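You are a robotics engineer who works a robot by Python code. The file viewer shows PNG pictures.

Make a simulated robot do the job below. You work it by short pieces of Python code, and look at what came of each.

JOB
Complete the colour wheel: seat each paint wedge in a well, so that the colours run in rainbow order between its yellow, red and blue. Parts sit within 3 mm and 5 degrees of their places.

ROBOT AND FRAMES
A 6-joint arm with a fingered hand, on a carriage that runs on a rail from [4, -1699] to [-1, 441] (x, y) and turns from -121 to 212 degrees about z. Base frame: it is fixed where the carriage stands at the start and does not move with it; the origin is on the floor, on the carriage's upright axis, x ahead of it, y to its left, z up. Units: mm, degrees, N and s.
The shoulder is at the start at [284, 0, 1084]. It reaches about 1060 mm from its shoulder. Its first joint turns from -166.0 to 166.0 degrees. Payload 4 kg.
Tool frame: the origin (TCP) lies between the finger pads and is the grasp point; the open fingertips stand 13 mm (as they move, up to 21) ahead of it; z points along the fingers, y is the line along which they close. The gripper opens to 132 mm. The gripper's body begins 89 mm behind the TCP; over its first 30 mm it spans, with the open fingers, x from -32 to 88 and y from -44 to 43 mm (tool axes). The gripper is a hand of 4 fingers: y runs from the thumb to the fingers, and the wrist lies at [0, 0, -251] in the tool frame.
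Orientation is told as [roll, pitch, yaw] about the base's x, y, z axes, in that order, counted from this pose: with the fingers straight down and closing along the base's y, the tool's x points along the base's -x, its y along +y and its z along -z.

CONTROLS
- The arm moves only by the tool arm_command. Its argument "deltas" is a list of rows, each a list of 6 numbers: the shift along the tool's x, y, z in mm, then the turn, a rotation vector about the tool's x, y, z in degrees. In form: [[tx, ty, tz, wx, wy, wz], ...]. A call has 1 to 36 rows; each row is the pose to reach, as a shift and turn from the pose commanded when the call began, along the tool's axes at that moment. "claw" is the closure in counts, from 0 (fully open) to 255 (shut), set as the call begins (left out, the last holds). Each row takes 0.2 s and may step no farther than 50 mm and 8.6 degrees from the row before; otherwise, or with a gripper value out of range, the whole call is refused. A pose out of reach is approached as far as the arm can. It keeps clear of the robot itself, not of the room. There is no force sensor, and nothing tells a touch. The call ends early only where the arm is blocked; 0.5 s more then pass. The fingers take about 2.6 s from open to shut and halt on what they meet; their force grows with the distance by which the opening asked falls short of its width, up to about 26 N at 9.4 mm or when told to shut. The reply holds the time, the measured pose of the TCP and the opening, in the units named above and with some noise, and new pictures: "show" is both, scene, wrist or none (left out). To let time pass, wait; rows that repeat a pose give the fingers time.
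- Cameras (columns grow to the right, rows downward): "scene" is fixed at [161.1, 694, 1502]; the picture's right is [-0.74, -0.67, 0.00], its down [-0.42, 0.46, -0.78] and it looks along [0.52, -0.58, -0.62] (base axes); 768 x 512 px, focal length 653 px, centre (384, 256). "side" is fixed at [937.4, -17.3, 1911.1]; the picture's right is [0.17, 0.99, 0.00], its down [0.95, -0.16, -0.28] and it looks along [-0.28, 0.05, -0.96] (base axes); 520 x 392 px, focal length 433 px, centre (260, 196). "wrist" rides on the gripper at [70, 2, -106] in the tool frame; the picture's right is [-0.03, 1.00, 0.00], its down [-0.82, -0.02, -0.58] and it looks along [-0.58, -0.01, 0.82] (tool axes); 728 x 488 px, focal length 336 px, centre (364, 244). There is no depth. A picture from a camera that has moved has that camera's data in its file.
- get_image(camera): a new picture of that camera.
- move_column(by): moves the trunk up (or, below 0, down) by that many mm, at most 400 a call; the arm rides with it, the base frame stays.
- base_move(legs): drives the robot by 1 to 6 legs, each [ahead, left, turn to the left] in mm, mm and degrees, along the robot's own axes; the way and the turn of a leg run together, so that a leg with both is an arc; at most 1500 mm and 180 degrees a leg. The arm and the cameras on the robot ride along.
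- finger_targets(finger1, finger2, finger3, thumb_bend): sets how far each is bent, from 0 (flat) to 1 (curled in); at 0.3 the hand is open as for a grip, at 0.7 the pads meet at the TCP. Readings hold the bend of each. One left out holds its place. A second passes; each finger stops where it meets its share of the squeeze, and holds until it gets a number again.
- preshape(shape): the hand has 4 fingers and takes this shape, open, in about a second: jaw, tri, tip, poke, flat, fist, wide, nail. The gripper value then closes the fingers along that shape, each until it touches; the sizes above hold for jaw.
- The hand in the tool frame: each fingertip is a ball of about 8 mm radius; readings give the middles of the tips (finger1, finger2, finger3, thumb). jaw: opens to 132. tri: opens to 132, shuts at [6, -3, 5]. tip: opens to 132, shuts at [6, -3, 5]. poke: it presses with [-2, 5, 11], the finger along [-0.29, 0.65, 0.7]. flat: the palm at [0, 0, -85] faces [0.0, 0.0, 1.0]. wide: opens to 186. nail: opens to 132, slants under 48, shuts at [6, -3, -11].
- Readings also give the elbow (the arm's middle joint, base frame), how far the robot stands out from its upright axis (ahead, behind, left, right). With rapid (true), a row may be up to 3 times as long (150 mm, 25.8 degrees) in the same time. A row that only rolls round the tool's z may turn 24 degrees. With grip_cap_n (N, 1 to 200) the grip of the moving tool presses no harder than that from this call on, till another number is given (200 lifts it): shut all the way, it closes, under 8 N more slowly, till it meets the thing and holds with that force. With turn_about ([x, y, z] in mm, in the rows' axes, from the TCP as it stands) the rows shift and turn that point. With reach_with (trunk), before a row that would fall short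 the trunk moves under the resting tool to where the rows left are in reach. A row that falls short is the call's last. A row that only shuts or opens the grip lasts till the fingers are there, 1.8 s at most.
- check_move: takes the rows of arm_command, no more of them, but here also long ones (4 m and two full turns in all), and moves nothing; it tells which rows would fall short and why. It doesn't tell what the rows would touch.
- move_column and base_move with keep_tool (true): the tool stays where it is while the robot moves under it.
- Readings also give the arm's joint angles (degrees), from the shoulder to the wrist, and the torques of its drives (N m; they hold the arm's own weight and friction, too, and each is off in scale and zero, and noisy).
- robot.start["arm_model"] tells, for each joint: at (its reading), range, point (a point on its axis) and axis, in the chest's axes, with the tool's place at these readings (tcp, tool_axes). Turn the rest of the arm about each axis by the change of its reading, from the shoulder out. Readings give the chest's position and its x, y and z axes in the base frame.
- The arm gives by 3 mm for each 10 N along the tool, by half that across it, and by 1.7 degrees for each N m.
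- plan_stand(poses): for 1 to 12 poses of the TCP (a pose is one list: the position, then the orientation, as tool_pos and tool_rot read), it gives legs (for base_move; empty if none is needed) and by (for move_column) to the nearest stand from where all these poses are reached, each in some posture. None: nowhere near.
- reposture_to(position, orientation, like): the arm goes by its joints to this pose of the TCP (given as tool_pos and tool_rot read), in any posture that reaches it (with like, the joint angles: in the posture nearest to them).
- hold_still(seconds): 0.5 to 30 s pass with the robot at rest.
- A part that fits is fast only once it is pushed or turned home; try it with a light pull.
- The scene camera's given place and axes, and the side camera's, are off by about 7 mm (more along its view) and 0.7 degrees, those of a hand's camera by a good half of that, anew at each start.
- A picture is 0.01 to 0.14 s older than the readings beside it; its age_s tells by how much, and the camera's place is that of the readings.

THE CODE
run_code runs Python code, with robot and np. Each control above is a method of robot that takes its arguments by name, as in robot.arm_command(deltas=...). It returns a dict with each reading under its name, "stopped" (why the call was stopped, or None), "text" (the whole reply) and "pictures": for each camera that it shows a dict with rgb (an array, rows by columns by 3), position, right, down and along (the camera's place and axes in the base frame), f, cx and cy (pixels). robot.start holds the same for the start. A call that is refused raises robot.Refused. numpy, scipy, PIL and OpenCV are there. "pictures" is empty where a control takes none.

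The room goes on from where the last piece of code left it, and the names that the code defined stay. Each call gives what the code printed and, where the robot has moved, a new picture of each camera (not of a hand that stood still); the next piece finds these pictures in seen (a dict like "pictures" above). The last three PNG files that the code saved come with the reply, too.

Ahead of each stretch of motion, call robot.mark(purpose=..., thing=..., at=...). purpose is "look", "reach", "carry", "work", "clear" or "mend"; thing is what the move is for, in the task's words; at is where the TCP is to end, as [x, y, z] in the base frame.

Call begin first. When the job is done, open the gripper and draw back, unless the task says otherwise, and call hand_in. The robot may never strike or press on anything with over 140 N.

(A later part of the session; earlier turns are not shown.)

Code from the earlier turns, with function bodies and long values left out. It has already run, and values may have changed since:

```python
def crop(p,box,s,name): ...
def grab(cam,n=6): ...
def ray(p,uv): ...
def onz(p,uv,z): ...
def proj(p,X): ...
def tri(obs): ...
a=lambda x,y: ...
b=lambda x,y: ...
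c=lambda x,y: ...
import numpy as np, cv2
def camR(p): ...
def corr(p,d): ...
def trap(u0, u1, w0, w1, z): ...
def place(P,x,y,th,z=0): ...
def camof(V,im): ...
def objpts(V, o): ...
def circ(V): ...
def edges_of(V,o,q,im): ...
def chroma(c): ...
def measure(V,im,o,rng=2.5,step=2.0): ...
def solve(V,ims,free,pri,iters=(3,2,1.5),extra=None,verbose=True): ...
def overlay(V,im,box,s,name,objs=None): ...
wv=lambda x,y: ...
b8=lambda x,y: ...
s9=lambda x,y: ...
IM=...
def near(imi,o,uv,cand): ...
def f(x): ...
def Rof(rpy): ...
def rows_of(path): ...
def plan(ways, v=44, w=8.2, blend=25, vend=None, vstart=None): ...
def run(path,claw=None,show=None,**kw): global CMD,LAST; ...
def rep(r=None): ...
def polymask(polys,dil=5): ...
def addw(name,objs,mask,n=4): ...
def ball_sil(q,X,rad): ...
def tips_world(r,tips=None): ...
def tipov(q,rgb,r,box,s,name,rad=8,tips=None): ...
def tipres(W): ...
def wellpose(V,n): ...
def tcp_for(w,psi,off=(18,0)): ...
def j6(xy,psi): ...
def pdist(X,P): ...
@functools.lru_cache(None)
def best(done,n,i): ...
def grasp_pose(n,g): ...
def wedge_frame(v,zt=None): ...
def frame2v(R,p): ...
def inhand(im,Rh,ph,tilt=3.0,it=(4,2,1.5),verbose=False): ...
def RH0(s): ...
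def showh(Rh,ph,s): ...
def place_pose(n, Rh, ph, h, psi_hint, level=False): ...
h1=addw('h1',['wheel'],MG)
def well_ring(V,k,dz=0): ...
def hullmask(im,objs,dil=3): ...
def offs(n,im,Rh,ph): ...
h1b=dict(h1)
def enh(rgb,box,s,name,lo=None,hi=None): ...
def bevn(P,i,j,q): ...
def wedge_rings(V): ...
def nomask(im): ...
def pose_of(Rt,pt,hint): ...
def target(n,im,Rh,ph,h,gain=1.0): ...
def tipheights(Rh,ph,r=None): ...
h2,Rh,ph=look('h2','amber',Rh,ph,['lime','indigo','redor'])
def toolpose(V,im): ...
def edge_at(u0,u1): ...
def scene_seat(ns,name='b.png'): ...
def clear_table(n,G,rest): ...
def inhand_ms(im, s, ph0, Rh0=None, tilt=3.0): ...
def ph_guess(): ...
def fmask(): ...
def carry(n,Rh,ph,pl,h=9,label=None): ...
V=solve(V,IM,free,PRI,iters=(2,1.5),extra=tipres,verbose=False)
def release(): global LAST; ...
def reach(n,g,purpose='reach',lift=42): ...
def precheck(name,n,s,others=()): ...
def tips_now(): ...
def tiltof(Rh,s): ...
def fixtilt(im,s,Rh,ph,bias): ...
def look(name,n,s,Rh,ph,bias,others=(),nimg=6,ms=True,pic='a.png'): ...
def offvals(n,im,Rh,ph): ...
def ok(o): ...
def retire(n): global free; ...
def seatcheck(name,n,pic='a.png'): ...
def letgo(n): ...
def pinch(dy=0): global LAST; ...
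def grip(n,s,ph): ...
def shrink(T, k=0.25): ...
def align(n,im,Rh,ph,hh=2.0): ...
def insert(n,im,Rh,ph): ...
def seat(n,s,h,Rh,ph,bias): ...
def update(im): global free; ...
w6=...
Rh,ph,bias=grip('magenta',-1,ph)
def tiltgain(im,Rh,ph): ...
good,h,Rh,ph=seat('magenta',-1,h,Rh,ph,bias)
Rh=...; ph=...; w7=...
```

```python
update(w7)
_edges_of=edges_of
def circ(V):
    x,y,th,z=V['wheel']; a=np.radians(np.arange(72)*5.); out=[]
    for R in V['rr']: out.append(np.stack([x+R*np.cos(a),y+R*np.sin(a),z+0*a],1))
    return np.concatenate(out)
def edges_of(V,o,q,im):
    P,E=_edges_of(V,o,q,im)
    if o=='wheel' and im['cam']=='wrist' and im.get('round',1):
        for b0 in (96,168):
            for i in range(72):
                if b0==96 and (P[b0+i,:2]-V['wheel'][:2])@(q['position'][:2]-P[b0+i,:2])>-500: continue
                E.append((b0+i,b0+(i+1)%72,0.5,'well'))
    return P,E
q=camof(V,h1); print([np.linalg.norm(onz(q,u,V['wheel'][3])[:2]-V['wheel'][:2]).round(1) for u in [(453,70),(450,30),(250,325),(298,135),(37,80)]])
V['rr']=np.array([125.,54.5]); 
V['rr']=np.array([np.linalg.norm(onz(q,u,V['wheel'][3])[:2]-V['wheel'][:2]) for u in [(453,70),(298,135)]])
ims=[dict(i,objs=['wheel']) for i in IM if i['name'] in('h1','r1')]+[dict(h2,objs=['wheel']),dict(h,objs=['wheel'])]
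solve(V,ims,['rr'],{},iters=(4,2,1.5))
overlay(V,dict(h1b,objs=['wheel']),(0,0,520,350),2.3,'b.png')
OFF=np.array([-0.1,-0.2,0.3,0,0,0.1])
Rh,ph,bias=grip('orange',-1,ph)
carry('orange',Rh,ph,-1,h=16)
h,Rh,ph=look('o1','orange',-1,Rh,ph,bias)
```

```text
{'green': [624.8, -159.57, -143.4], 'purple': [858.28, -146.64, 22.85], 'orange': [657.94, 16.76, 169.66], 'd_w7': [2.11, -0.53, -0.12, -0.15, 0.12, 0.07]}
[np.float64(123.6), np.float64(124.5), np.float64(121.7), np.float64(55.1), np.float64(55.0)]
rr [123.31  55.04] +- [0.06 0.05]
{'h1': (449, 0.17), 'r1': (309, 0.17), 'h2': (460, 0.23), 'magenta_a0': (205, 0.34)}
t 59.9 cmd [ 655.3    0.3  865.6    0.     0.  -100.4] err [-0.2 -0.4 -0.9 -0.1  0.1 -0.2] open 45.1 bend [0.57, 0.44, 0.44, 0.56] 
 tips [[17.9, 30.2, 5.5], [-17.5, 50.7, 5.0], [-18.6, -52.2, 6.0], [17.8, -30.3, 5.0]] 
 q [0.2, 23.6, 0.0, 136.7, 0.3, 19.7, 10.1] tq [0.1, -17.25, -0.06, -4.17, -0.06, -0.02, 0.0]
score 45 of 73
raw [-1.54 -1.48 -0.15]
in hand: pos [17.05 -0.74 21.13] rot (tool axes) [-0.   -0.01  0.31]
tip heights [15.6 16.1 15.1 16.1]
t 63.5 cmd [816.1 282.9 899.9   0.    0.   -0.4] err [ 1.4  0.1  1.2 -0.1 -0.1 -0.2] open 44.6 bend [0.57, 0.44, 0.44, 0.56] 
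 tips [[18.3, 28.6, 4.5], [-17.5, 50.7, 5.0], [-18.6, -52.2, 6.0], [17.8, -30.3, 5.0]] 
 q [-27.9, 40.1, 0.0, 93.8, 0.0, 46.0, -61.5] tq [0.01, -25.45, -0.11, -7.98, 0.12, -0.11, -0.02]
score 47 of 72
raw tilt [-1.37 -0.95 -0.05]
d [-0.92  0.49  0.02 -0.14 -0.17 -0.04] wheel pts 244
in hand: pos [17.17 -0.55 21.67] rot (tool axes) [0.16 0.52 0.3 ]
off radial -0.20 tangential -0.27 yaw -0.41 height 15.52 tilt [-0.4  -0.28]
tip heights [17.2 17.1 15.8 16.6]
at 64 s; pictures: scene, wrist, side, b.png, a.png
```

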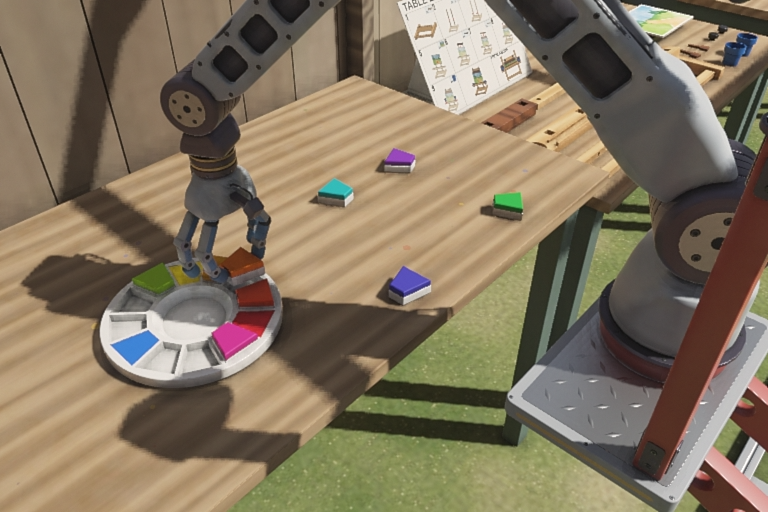

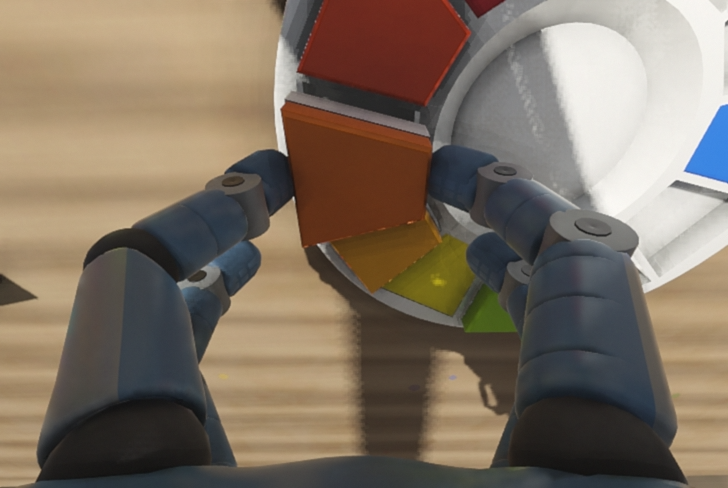

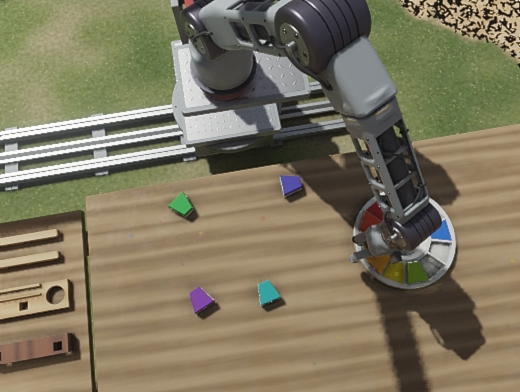

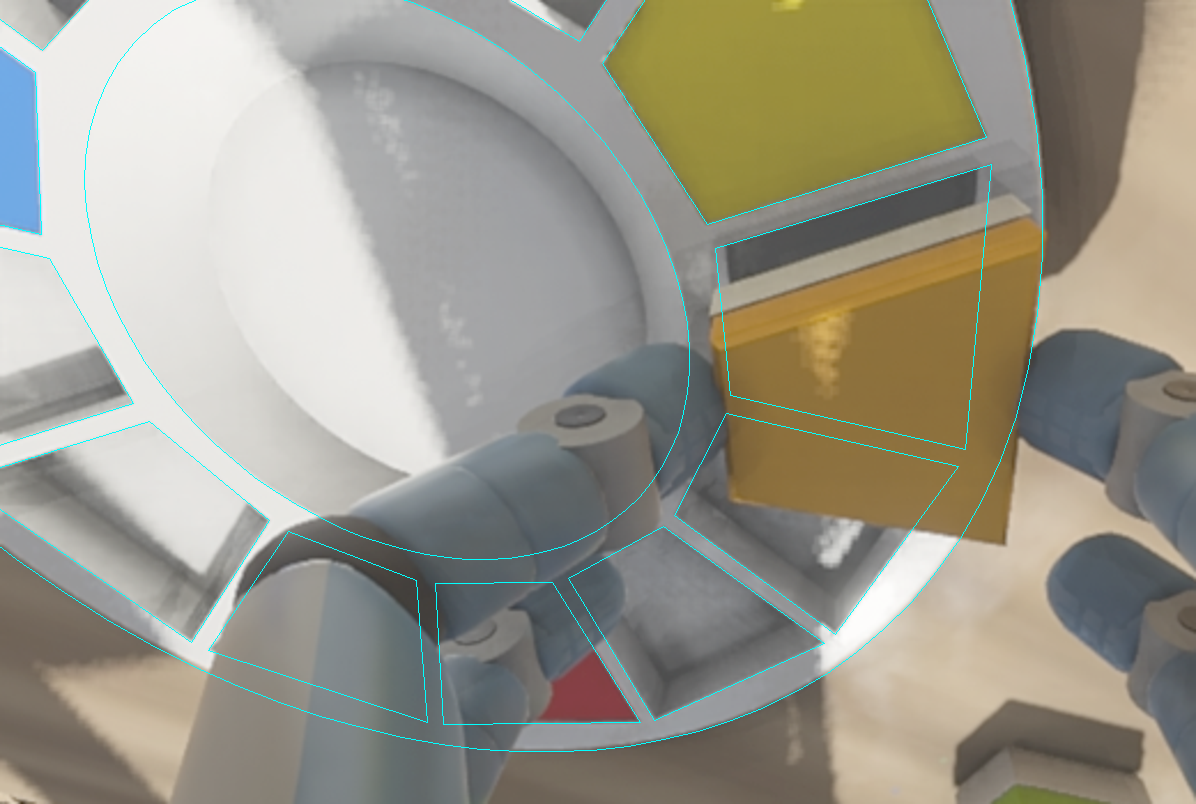

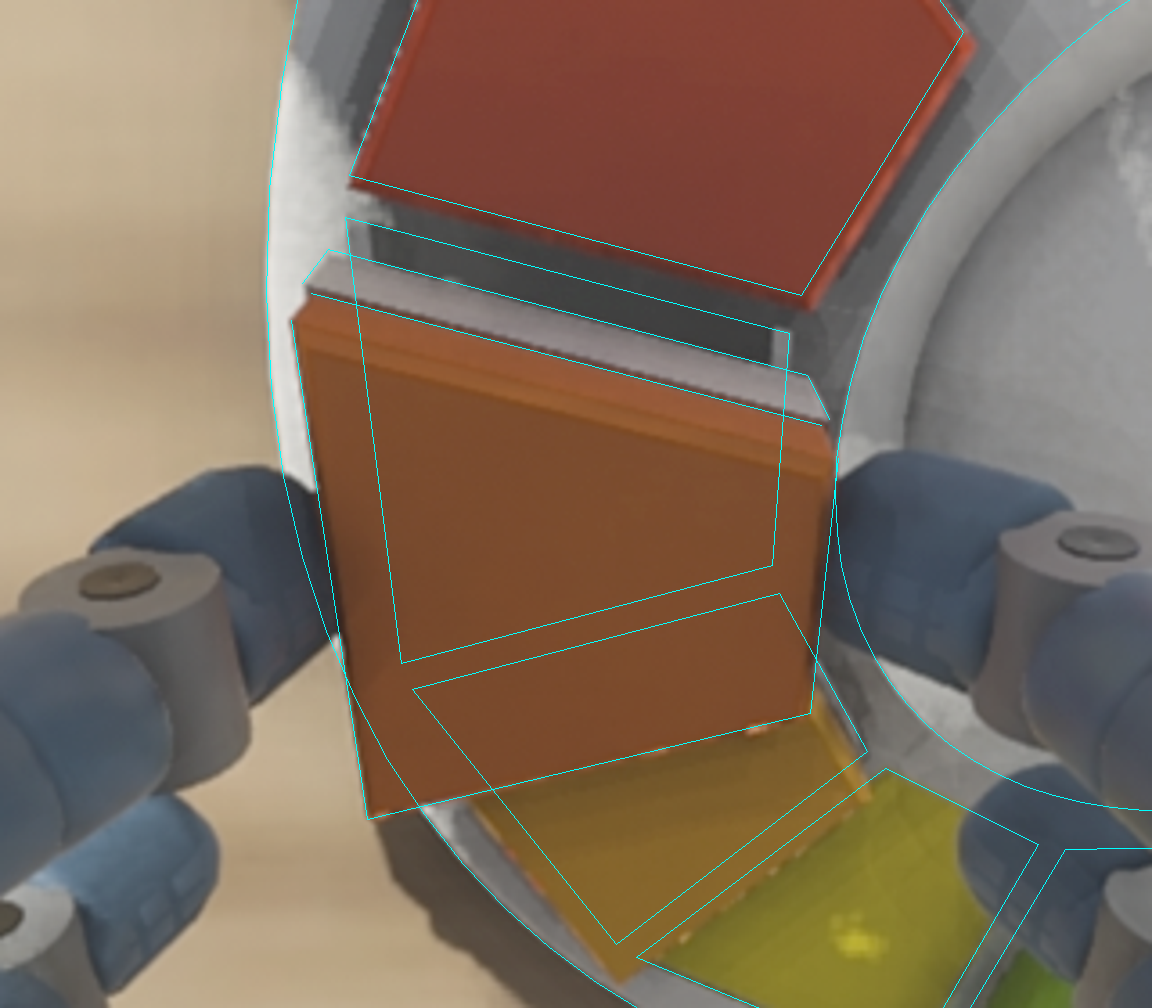

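```python
good,h,Rh,ph=seat('orange',-1,h,Rh,ph,bias); print(good)
```

```text
move [  0.15  -0.04 -13.52   0.    -0.     0.31]
raw tilt [-2.09 -1.03 -0.25]
d [ 0.37 -0.91  0.23  0.07  0.01 -0.06] wheel pts 222
in hand: pos [17.04 -0.31 21.61] rot (tool axes) [-0.56  0.44  0.09]
off radial -0.69 tangential 0.15 yaw 0.31 height 1.20 tilt [-0.43  0.47]
tip heights [16.8 16.4 16.4 16.9]
move [-0.11 -0.53  0.5  -0.    0.   -0.24]
raw tilt [-2.05 -0.94 -0.25]
d [ 0.62 -0.26 -0.53  0.01  0.05 -0.02] wheel pts 226
in hand: pos [17.04 -0.29 21.52] rot (tool axes) [-0.52  0.53  0.09]
off radial 0.02 tangential -0.61 yaw 0.36 height 2.08 tilt [-0.42  0.51]
tip heights [16.7 16.4 16.3 16.8]
False
at 65 s; pictures: scene, wrist, side, a.png
```

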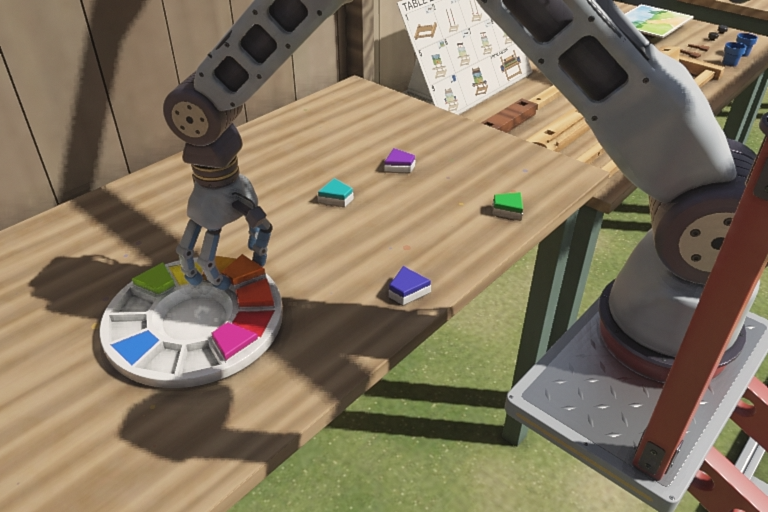

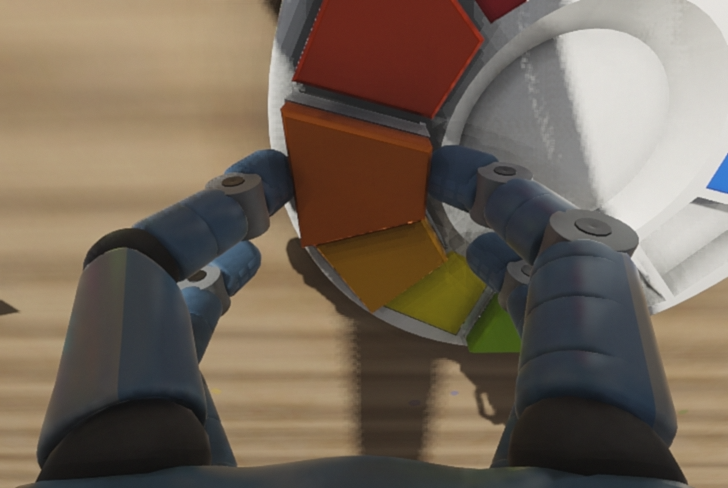

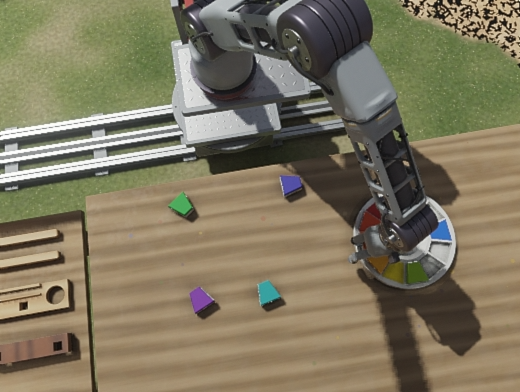

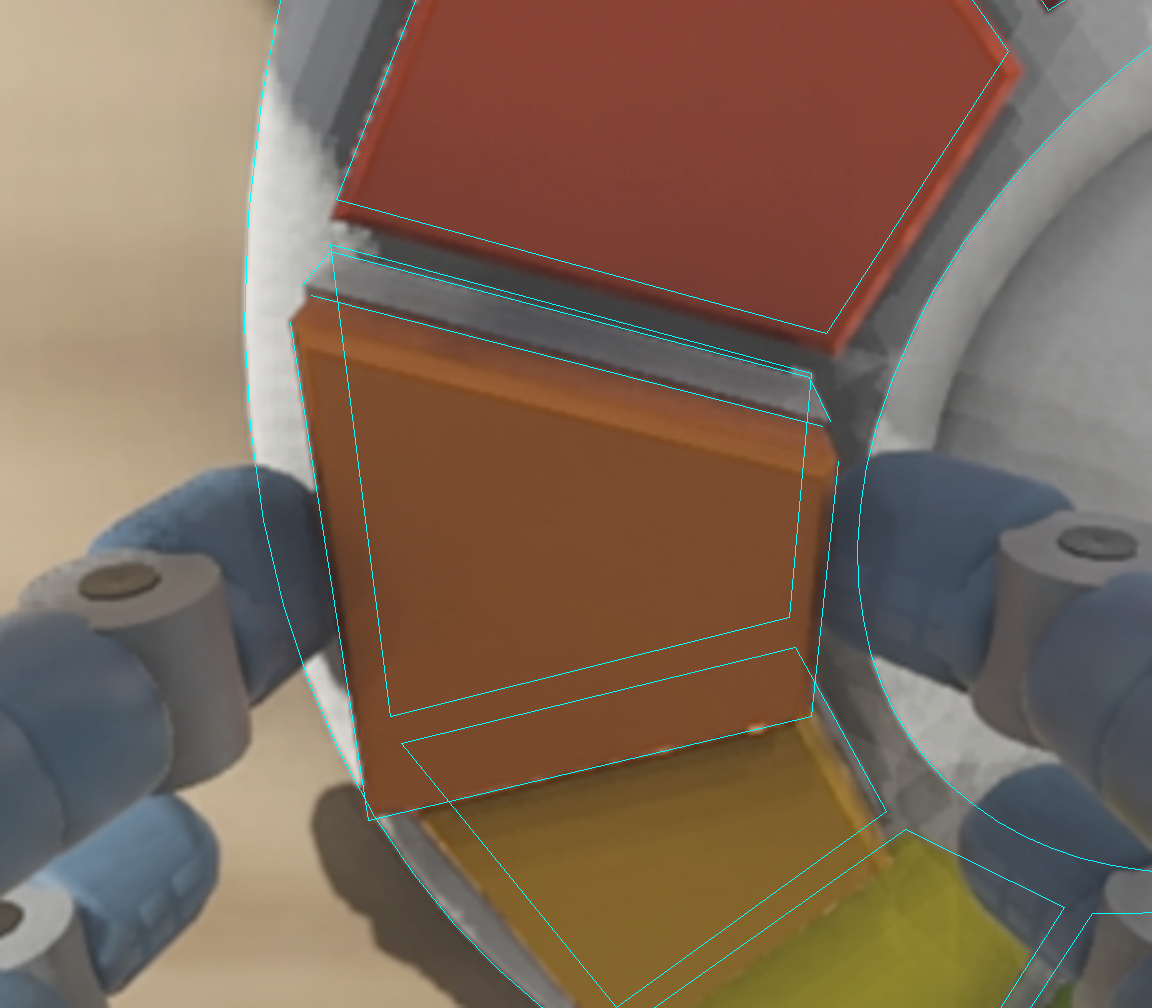

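```python
insert('orange',h,Rh,ph)
hi,Rhi,phi=look('o_in','orange',-1,Rh,ph,bias,ms=False,pic='b.png')
```

```text
trim [ 0.36 -0.05 -1.08  0.    0.   -0.27]
t 65.7 cmd [816.5 282.2 877.8  -0.   -0.   -0.6] err [-0.6 -1.8 -0.2  0.1  0.   0. ] open 44.6 bend [0.57, 0.44, 0.44, 0.57] 
 tips [[18.3, 28.6, 4.5], [-17.5, 50.7, 5.0], [-18.6, -52.2, 6.0], [17.8, -30.3, 5.0]] 
 q [-27.8, 41.9, 0.0, 94.4, 0.0, 43.6, -61.5] tq [0.23, -26.46, -0.03, -6.93, 0.02, -0.04, -0.08]
raw tilt [-2.84 -3.64 -0.64]
d [-1.05  0.21  0.15 -0.09 -0.14 -0.03] wheel pts 194
in hand: pos [15.82 -0.22 22.1 ] rot (tool axes) [-1.29 -2.17 -0.22]
off radial 0.22 tangential 0.71 yaw 0.05 height -6.90 tilt [2.27 1.11]
tip heights [17.  14.7 16.  17.8]
at 66 s; pictures: scene, wrist, side, b.png
```

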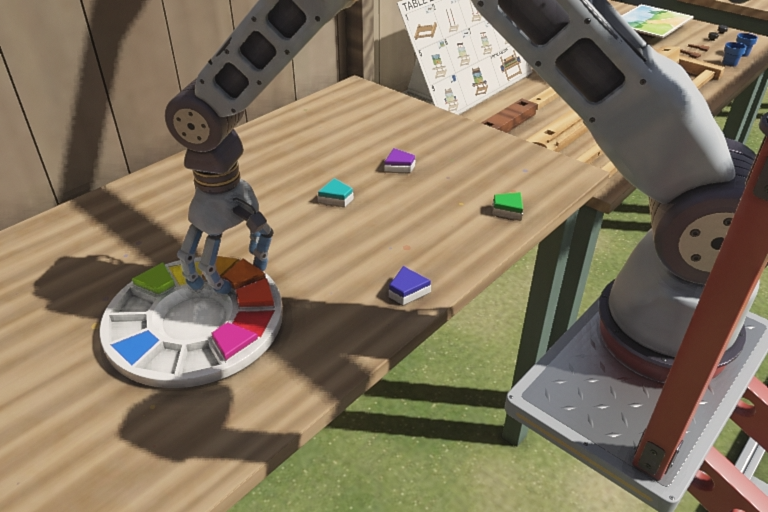

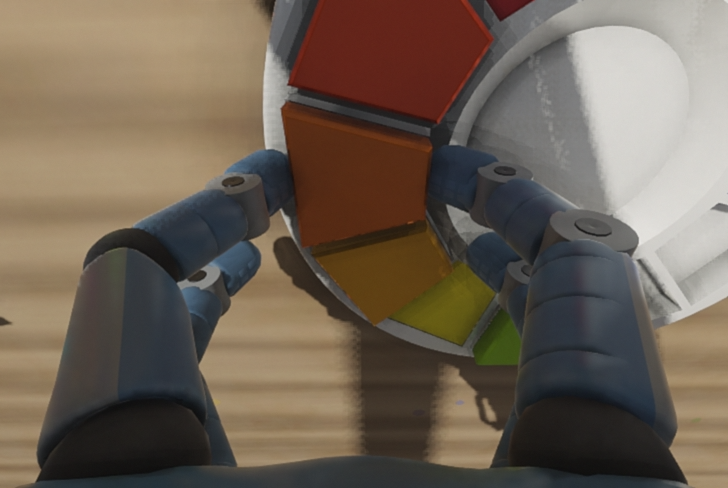

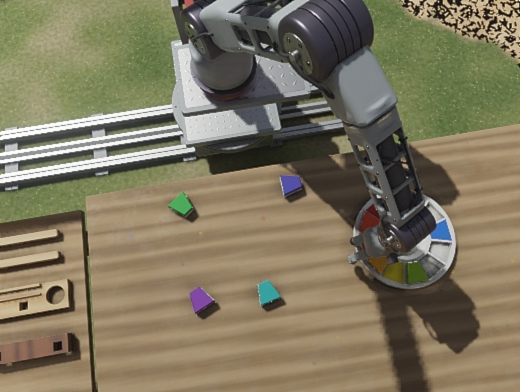

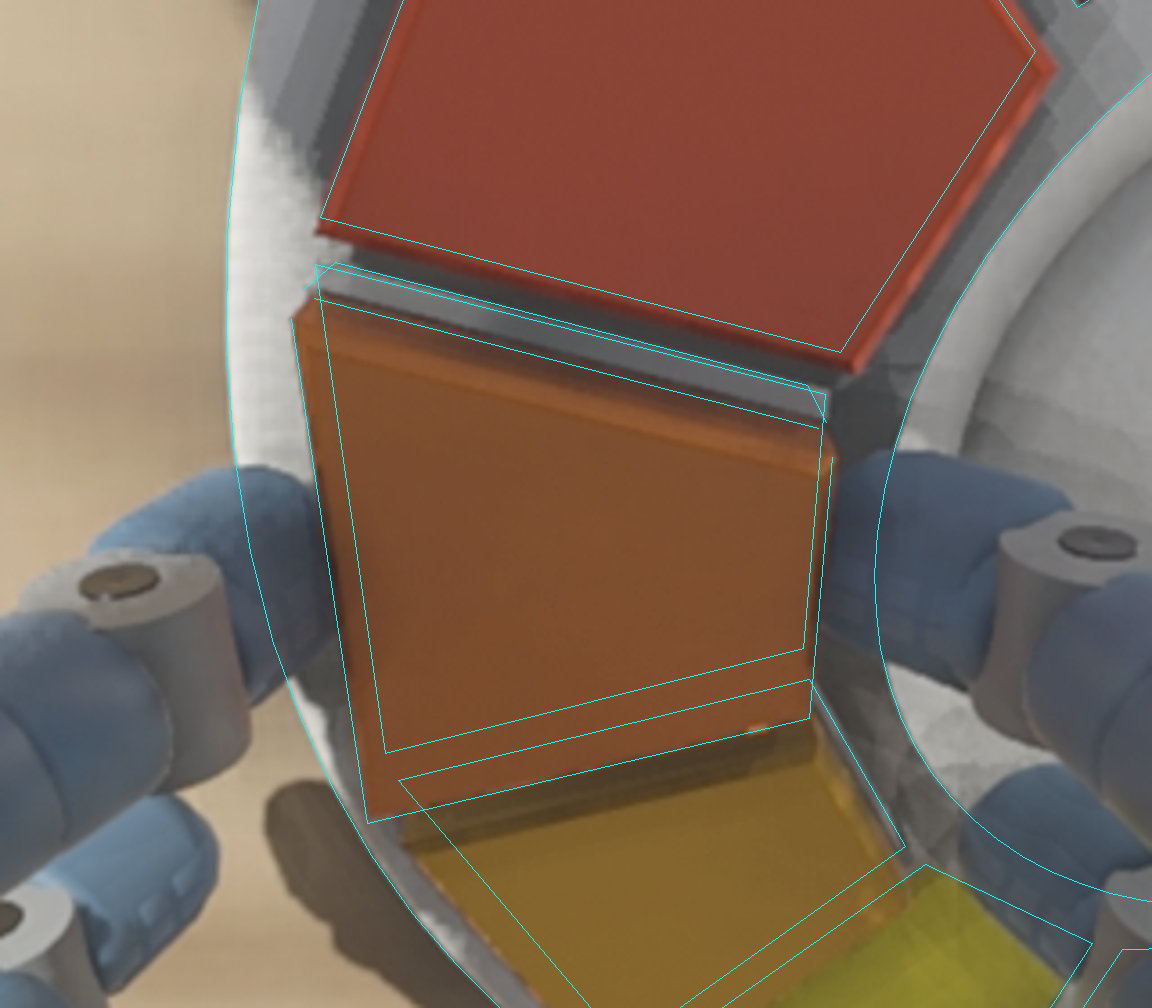

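```python
OFF=np.array([-0.5,-1.0,0.0,0,0,0])
if letgo('orange'):
    reach('purple',-67)
    w8,Rh,ph=precheck('w8','purple',1,['teal','green'])
```

```text
t 66.6 cmd [816.5 282.2 877.8  -0.   -0.   -0.6] err [-0.6 -1.8 -0.   0.1  0.   0. ] open 88.4 bend [0.44, 0.44, 0.44, 0.43] 
 tips [[18.3, 50.7, 5.4], [-17.5, 50.7, 5.0], [-18.6, -52.2, 6.0], [18.0, -51.8, 5.8]] 
 q [-27.8, 41.9, 0.0, 94.4, 0.0, 43.6, -61.5] tq [0.18, -26.34, -0.02, -6.82, 0.05, 0.03, -0.08]
orange seat: dxy [-0.08  0.13] yaw 0.40 h -11.25 tilt [ 0.46 -0.08]
t 70.1 cmd [ 865.8 -162.2  865.9    0.     0.   -67.1] err [-0.3  1.9 -0.5 -0.1 -0.1  0.2] open 87.1 bend [0.44, 0.44, 0.44, 0.43] 
 tips [[18.3, 50.7, 5.4], [-17.5, 50.7, 5.0], [-18.6, -52.2, 6.0], [17.6, -50.9, 5.0]] 
 q [15.4, 43.3, 0.0, 93.8, -0.3, 43.0, -38.4] tq [0.14, -25.96, -0.03, -6.95, -0.06, -0.06, -0.07]
in hand: pos [15.3  -1.76 22.09] rot (tool axes) [-0.3   0.03  0.27]
off [ 0.47  2.03 -0.21 -0.3  -0.03  0.23]
at 70 s; pictures: scene, wrist, side, a.png
```

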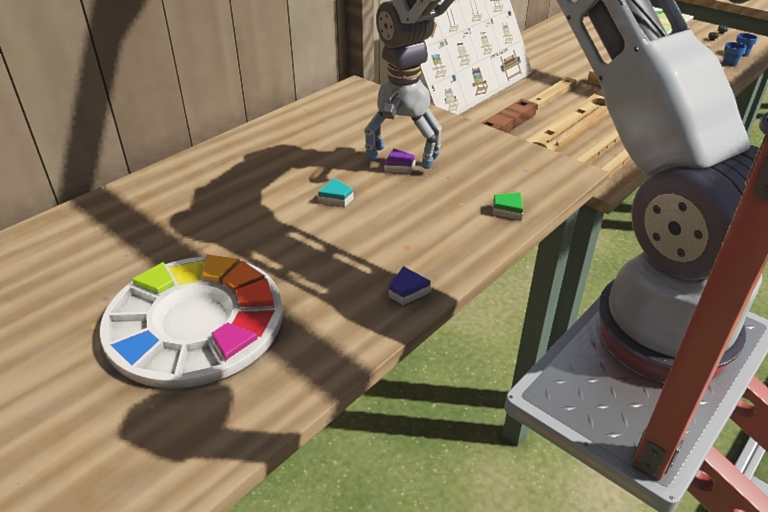

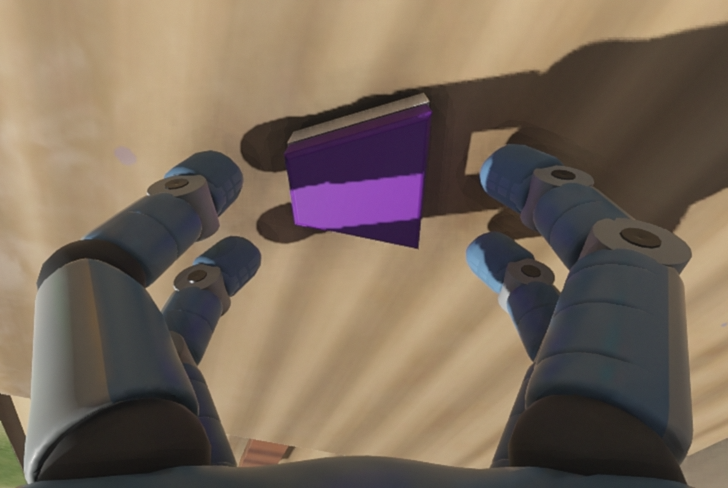

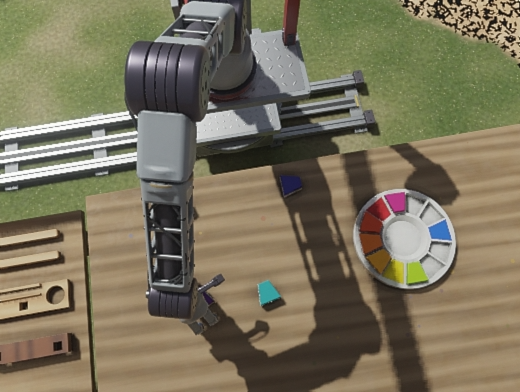

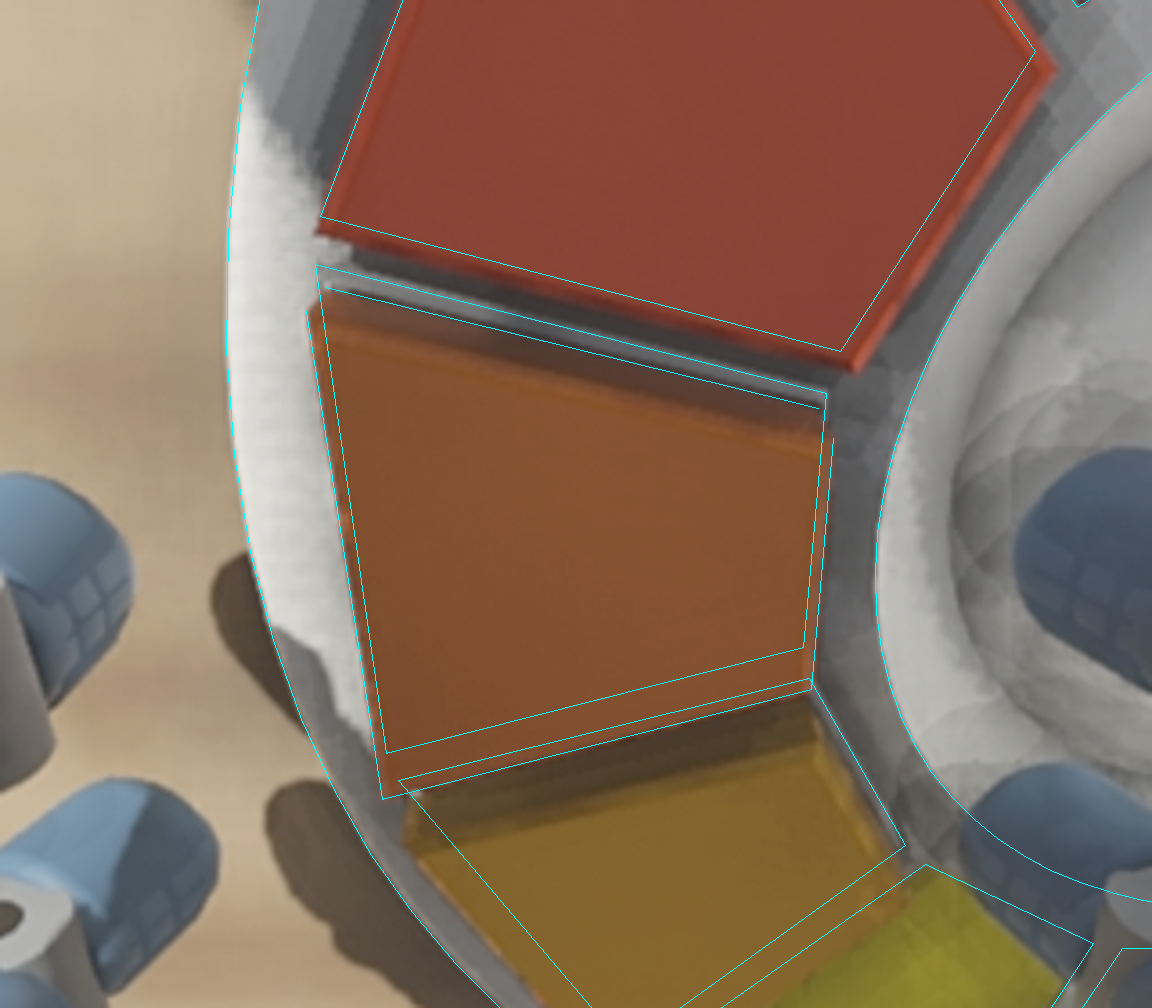

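```python
OFF=np.array([0.2,0.0,0.2,0,0,0.1])
Rh,ph,bias=grip('purple',1,ph)
carry('purple',Rh,ph,59,h=8)
h,Rh,ph=look('p1','purple',1,Rh,ph,bias)
```

```text
t 71.6 cmd [ 865.8 -162.2  865.9    0.     0.   -67.1] err [ 0.2  0.3 -0.6 -0.2 -0.2 -0.2] open 44.6 bend [0.58, 0.44, 0.44, 0.55] 
 tips [[17.9, 27.8, 6.0], [-17.5, 50.7, 5.0], [-18.6, -52.2, 6.0], [16.9, -31.8, 4.5]] 
 q [15.5, 43.3, 0.0, 93.8, -0.2, 42.9, -38.0] tq [0.1, -26.75, -0.1, -6.98, 0.07, -0.04, -0.08]
score 41 of 67
raw [ 1.94 -1.81  0.72]
in hand: pos [15.42 -2.62 21.75] rot (tool axes) [ 0.   -0.01 -0.12]
tip heights [15.8 16.7 15.7 17.3]
t 75.9 cmd [730.6 427.7 892.6   0.    0.   59.2] err [ 1.5  0.4 -0.9 -0.1  0.1  0.1] open 44.4 bend [0.58, 0.44, 0.44, 0.55] 
 tips [[17.9, 27.8, 6.0], [-17.5, 50.7, 5.0], [-18.6, -52.2, 6.0], [16.9, -31.8, 4.5]] 
 q [-43.8, 42.7, 0.0, 90.3, -0.1, 47.0, -105.4] tq [0.32, -27.32, -0.09, -7.6, 0.06, -0.08, -0.1]
score 50 of 71
raw tilt [0.87 0.94 0.55]
d [ 0.31 -0.23 -0.71 -0.05  0.03 -0.02] wheel pts 261
in hand: pos [16.01 -1.79 21.87] rot (tool axes) [-1.04  2.75 -0.27]
off radial 0.99 tangential -0.05 yaw 0.13 height 6.22 tilt [ 2.72 -0.98]
tip heights [15.2 17.5 18.4 17.8]
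at 76 s; pictures: scene, wrist, side, a.png
```

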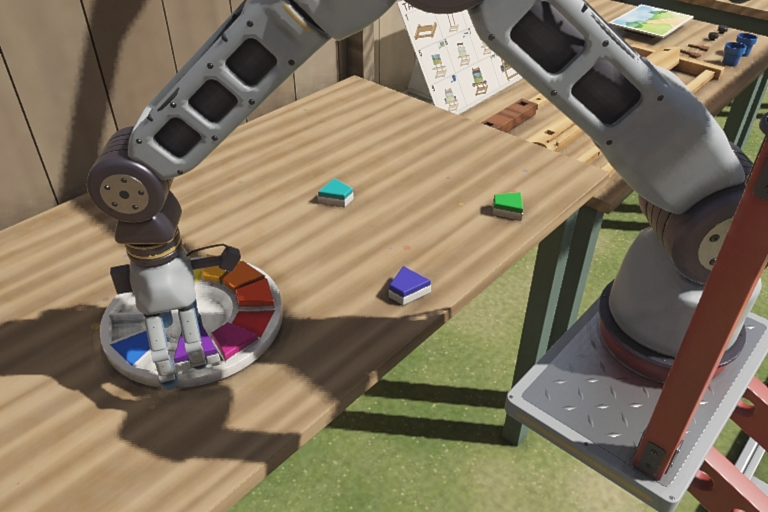

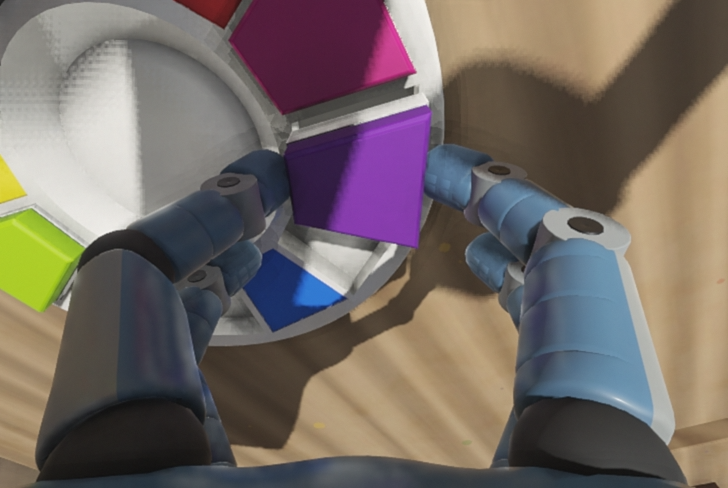

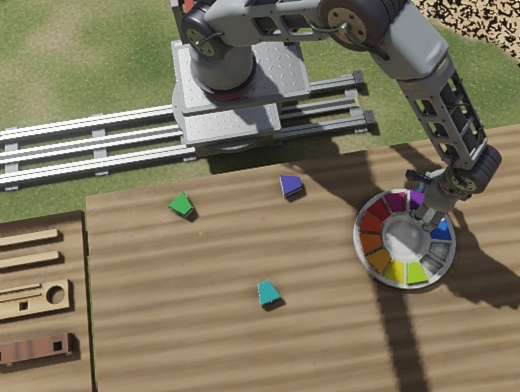

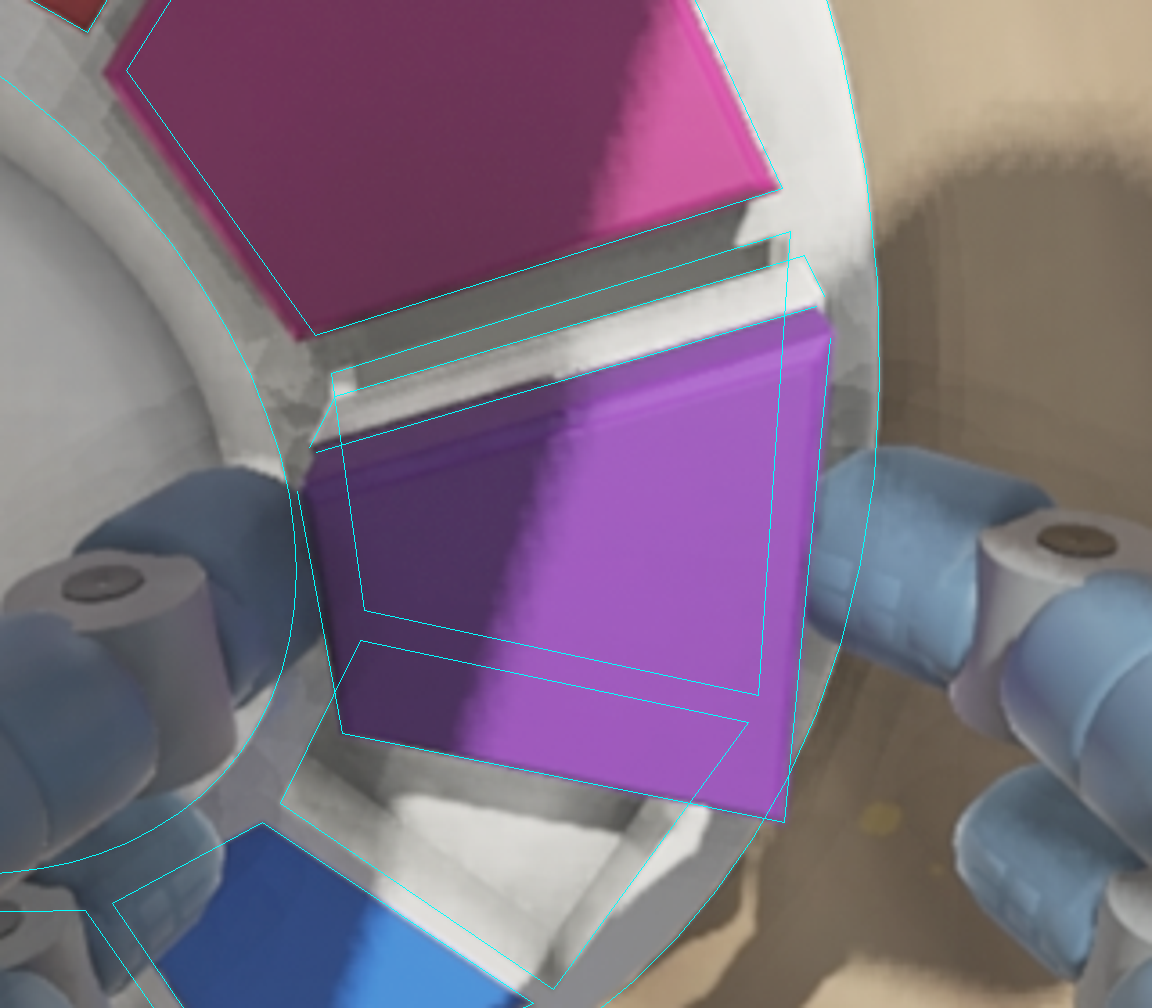

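```python
bias=np.array([0.5,-0.1])
h,Rh,ph=look('p2','purple',1,RH0(1),ph,bias)
good,h,Rh,ph=seat('purple',1,h,Rh,ph,bias); print(good)
```

```text
score 50 of 71
raw tilt [0.72 1.13 0.48]
d [ 0.31 -0.23 -0.72 -0.05  0.03 -0.03] wheel pts 261
in hand: pos [15.57 -2.11 22.2 ] rot (tool axes) [0.22 1.23 0.36]
off radial 0.66 tangential -0.49 yaw -0.50 height 5.88 tilt [1.2 0.3]
tip heights [16.3 18.1 16.7 17.6]
move [ 0.13 -0.47 -3.88  0.    0.    0.38]
raw tilt [0.72 1.03 0.54]
d [-1.33 -1.23 -0.52  0.06 -0.17  0.05] wheel pts 244
in hand: pos [15.56 -2.12 22.17] rot (tool axes) [0.23 1.13 0.43]
off radial 0.16 tangential 0.32 yaw -0.18 height 1.81 tilt [1.08 0.43]
tip heights [16.2 18.  16.6 17.5]
trim [ 0.14  0.12 -0.81 -0.    0.    0.13]
t 77.5 cmd [730.9 427.3 879.8  -0.    0.   59.7] err [ 0.1  0.6 -0.6 -0.2  0.   0. ] open 44.4 bend [0.58, 0.44, 0.44, 0.55] 
 tips [[17.9, 27.8, 6.0], [-17.5, 50.7, 5.0], [-18.6, -52.2, 6.0], [16.9, -31.8, 4.5]] 
 q [-43.7, 43.5, 0.0, 90.7, -0.1, 45.7, -105.9] tq [-0.21, -27.38, 0.32, -7.28, 0.01, -0.03, -0.06]
raw tilt [0.61 1.28 0.46]
d [-0.36 -0.07  0.   -0.12 -0.01 -0.06] wheel pts 240
in hand: pos [15.57 -2.09 22.2 ] rot (tool axes) [0.11 1.38 0.34]
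off radial 0.28 tangential 0.53 yaw -0.01 height -5.58 tilt [1.33 0.35]
tip heights [16.2 18.1 16.9 17.6]
False
at 78 s; pictures: scene, wrist, side, a.png, b.png
```

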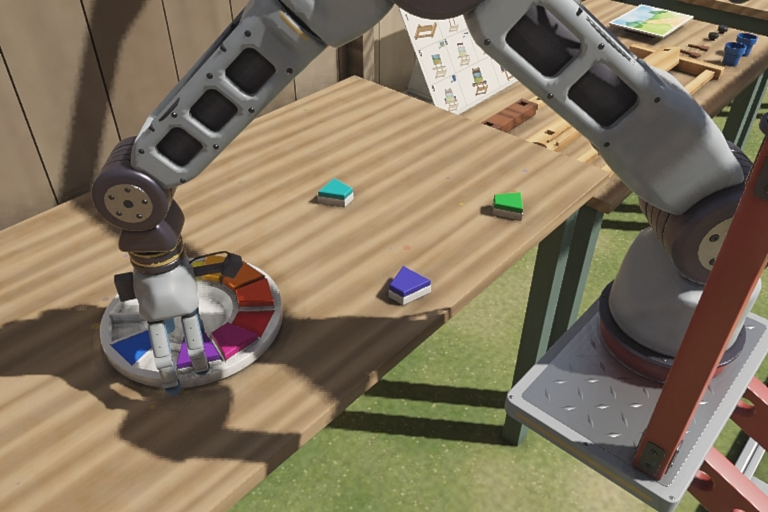

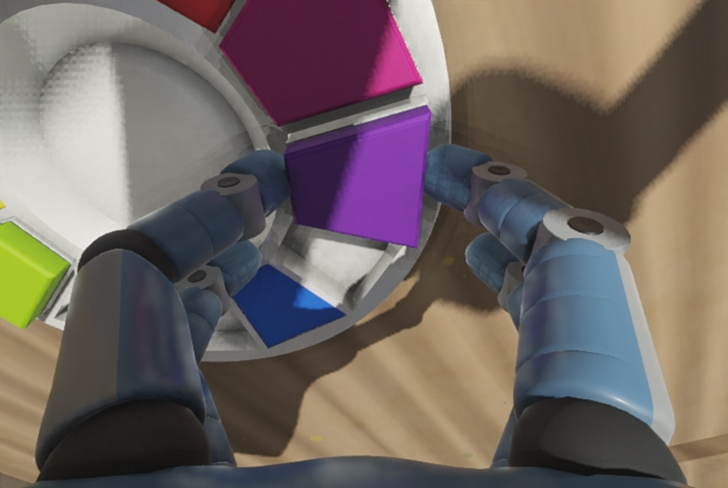

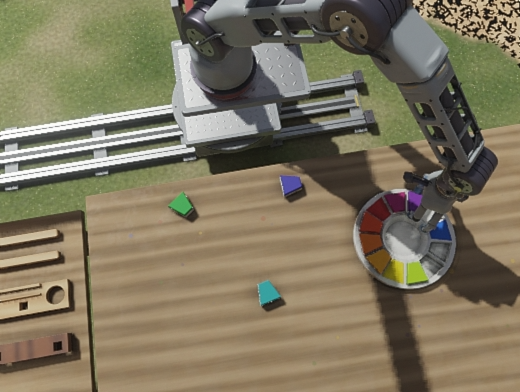

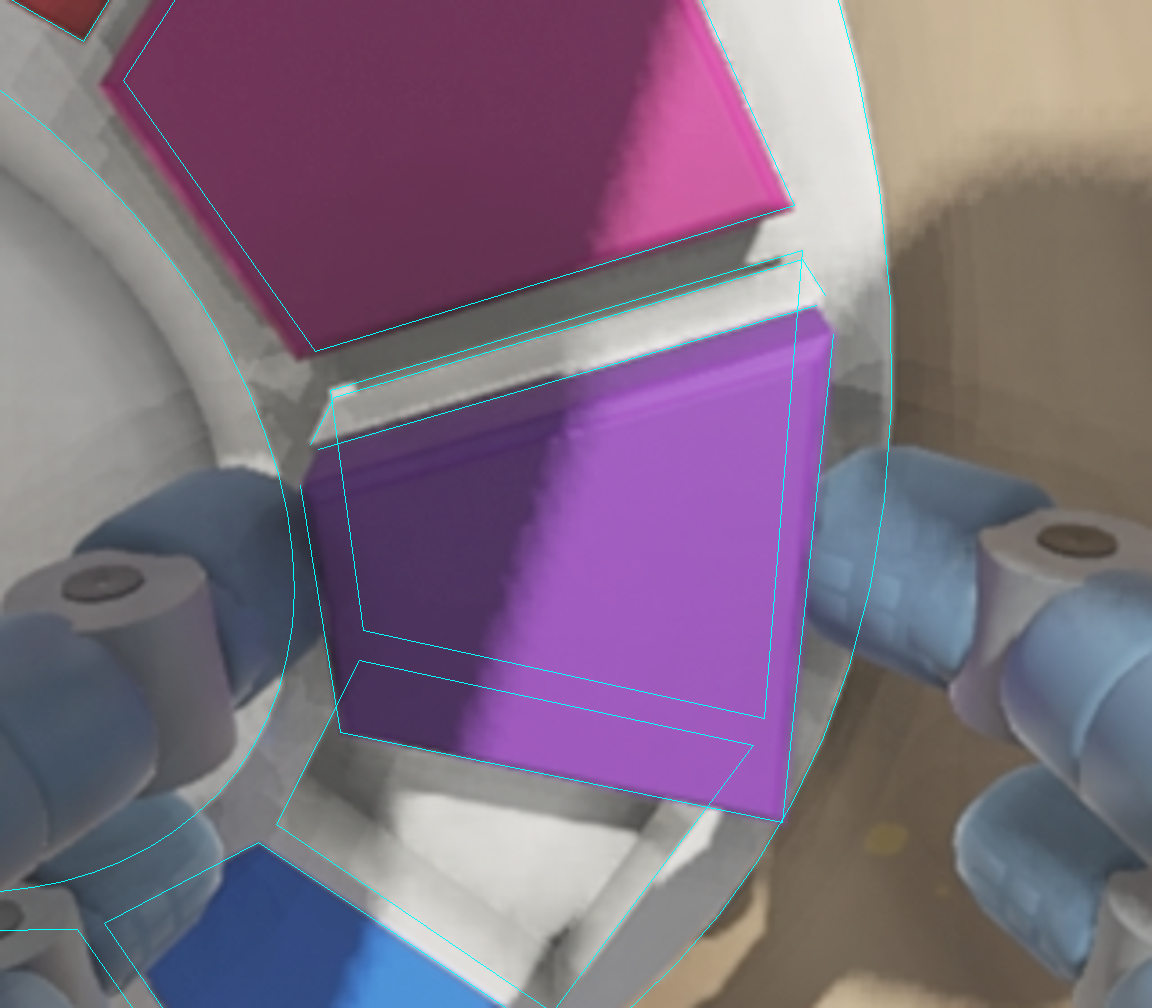

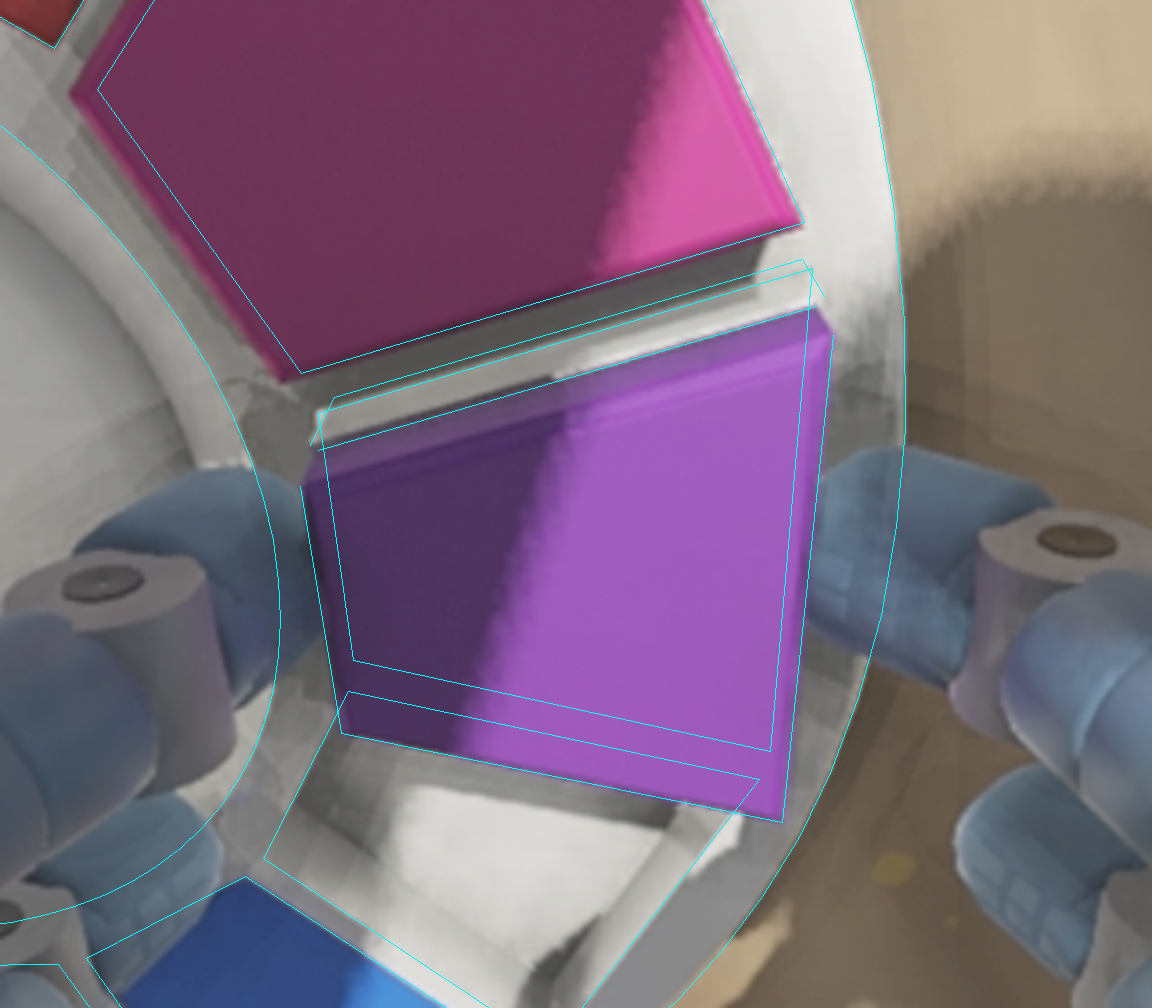

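```python
OFF=np.array([-0.8,-0.6,-0.2,0,0,0])
if letgo('purple'):
    reach('indigo',1)
    w9,Rh,ph=precheck('w9','indigo',-1,['teal'])
```

```text
t 78.4 cmd [730.9 427.3 879.8  -0.    0.   59.7] err [ 0.2  0.7 -0.2 -0.2  0.   0. ] open 88.5 bend [0.44, 0.44, 0.44, 0.44] 
 tips [[18.0, 51.8, 6.0], [-17.5, 50.7, 5.0], [-18.6, -52.2, 6.0], [17.6, -51.3, 4.8]] 
 q [-43.7, 43.5, 0.0, 90.7, -0.1, 45.7, -105.9] tq [0.27, -26.7, -0.03, -7.31, 0.06, 0.0, -0.1]
purple seat: dxy [ 0.06 -0.65] yaw -0.05 h -11.91 tilt [0.1  0.02]
t 81.3 cmd [635.4 122.6 866.1   0.    0.    1.3] err [ 1.5 -1.4  1.2  0.  -0.1 -0. ] open 86.8 bend [0.44, 0.44, 0.44, 0.43] 
 tips [[18.0, 51.5, 5.2], [-17.5, 50.7, 5.0], [-18.6, -52.2, 6.0], [18.2, -51.0, 5.2]] 
 q [-19.2, 23.4, 0.0, 136.3, -0.2, 20.3, -71.9] tq [-0.26, -15.82, 0.01, -3.96, -0.07, 0.01, -0.06]
in hand: pos [19.31 -1.24 24.08] rot (tool axes) [-0.19  0.09  0.23]
off [ 1.14  0.71  1.61 -0.19 -0.09 -0.09]
at 81 s; pictures: scene, wrist, side, a.png
```

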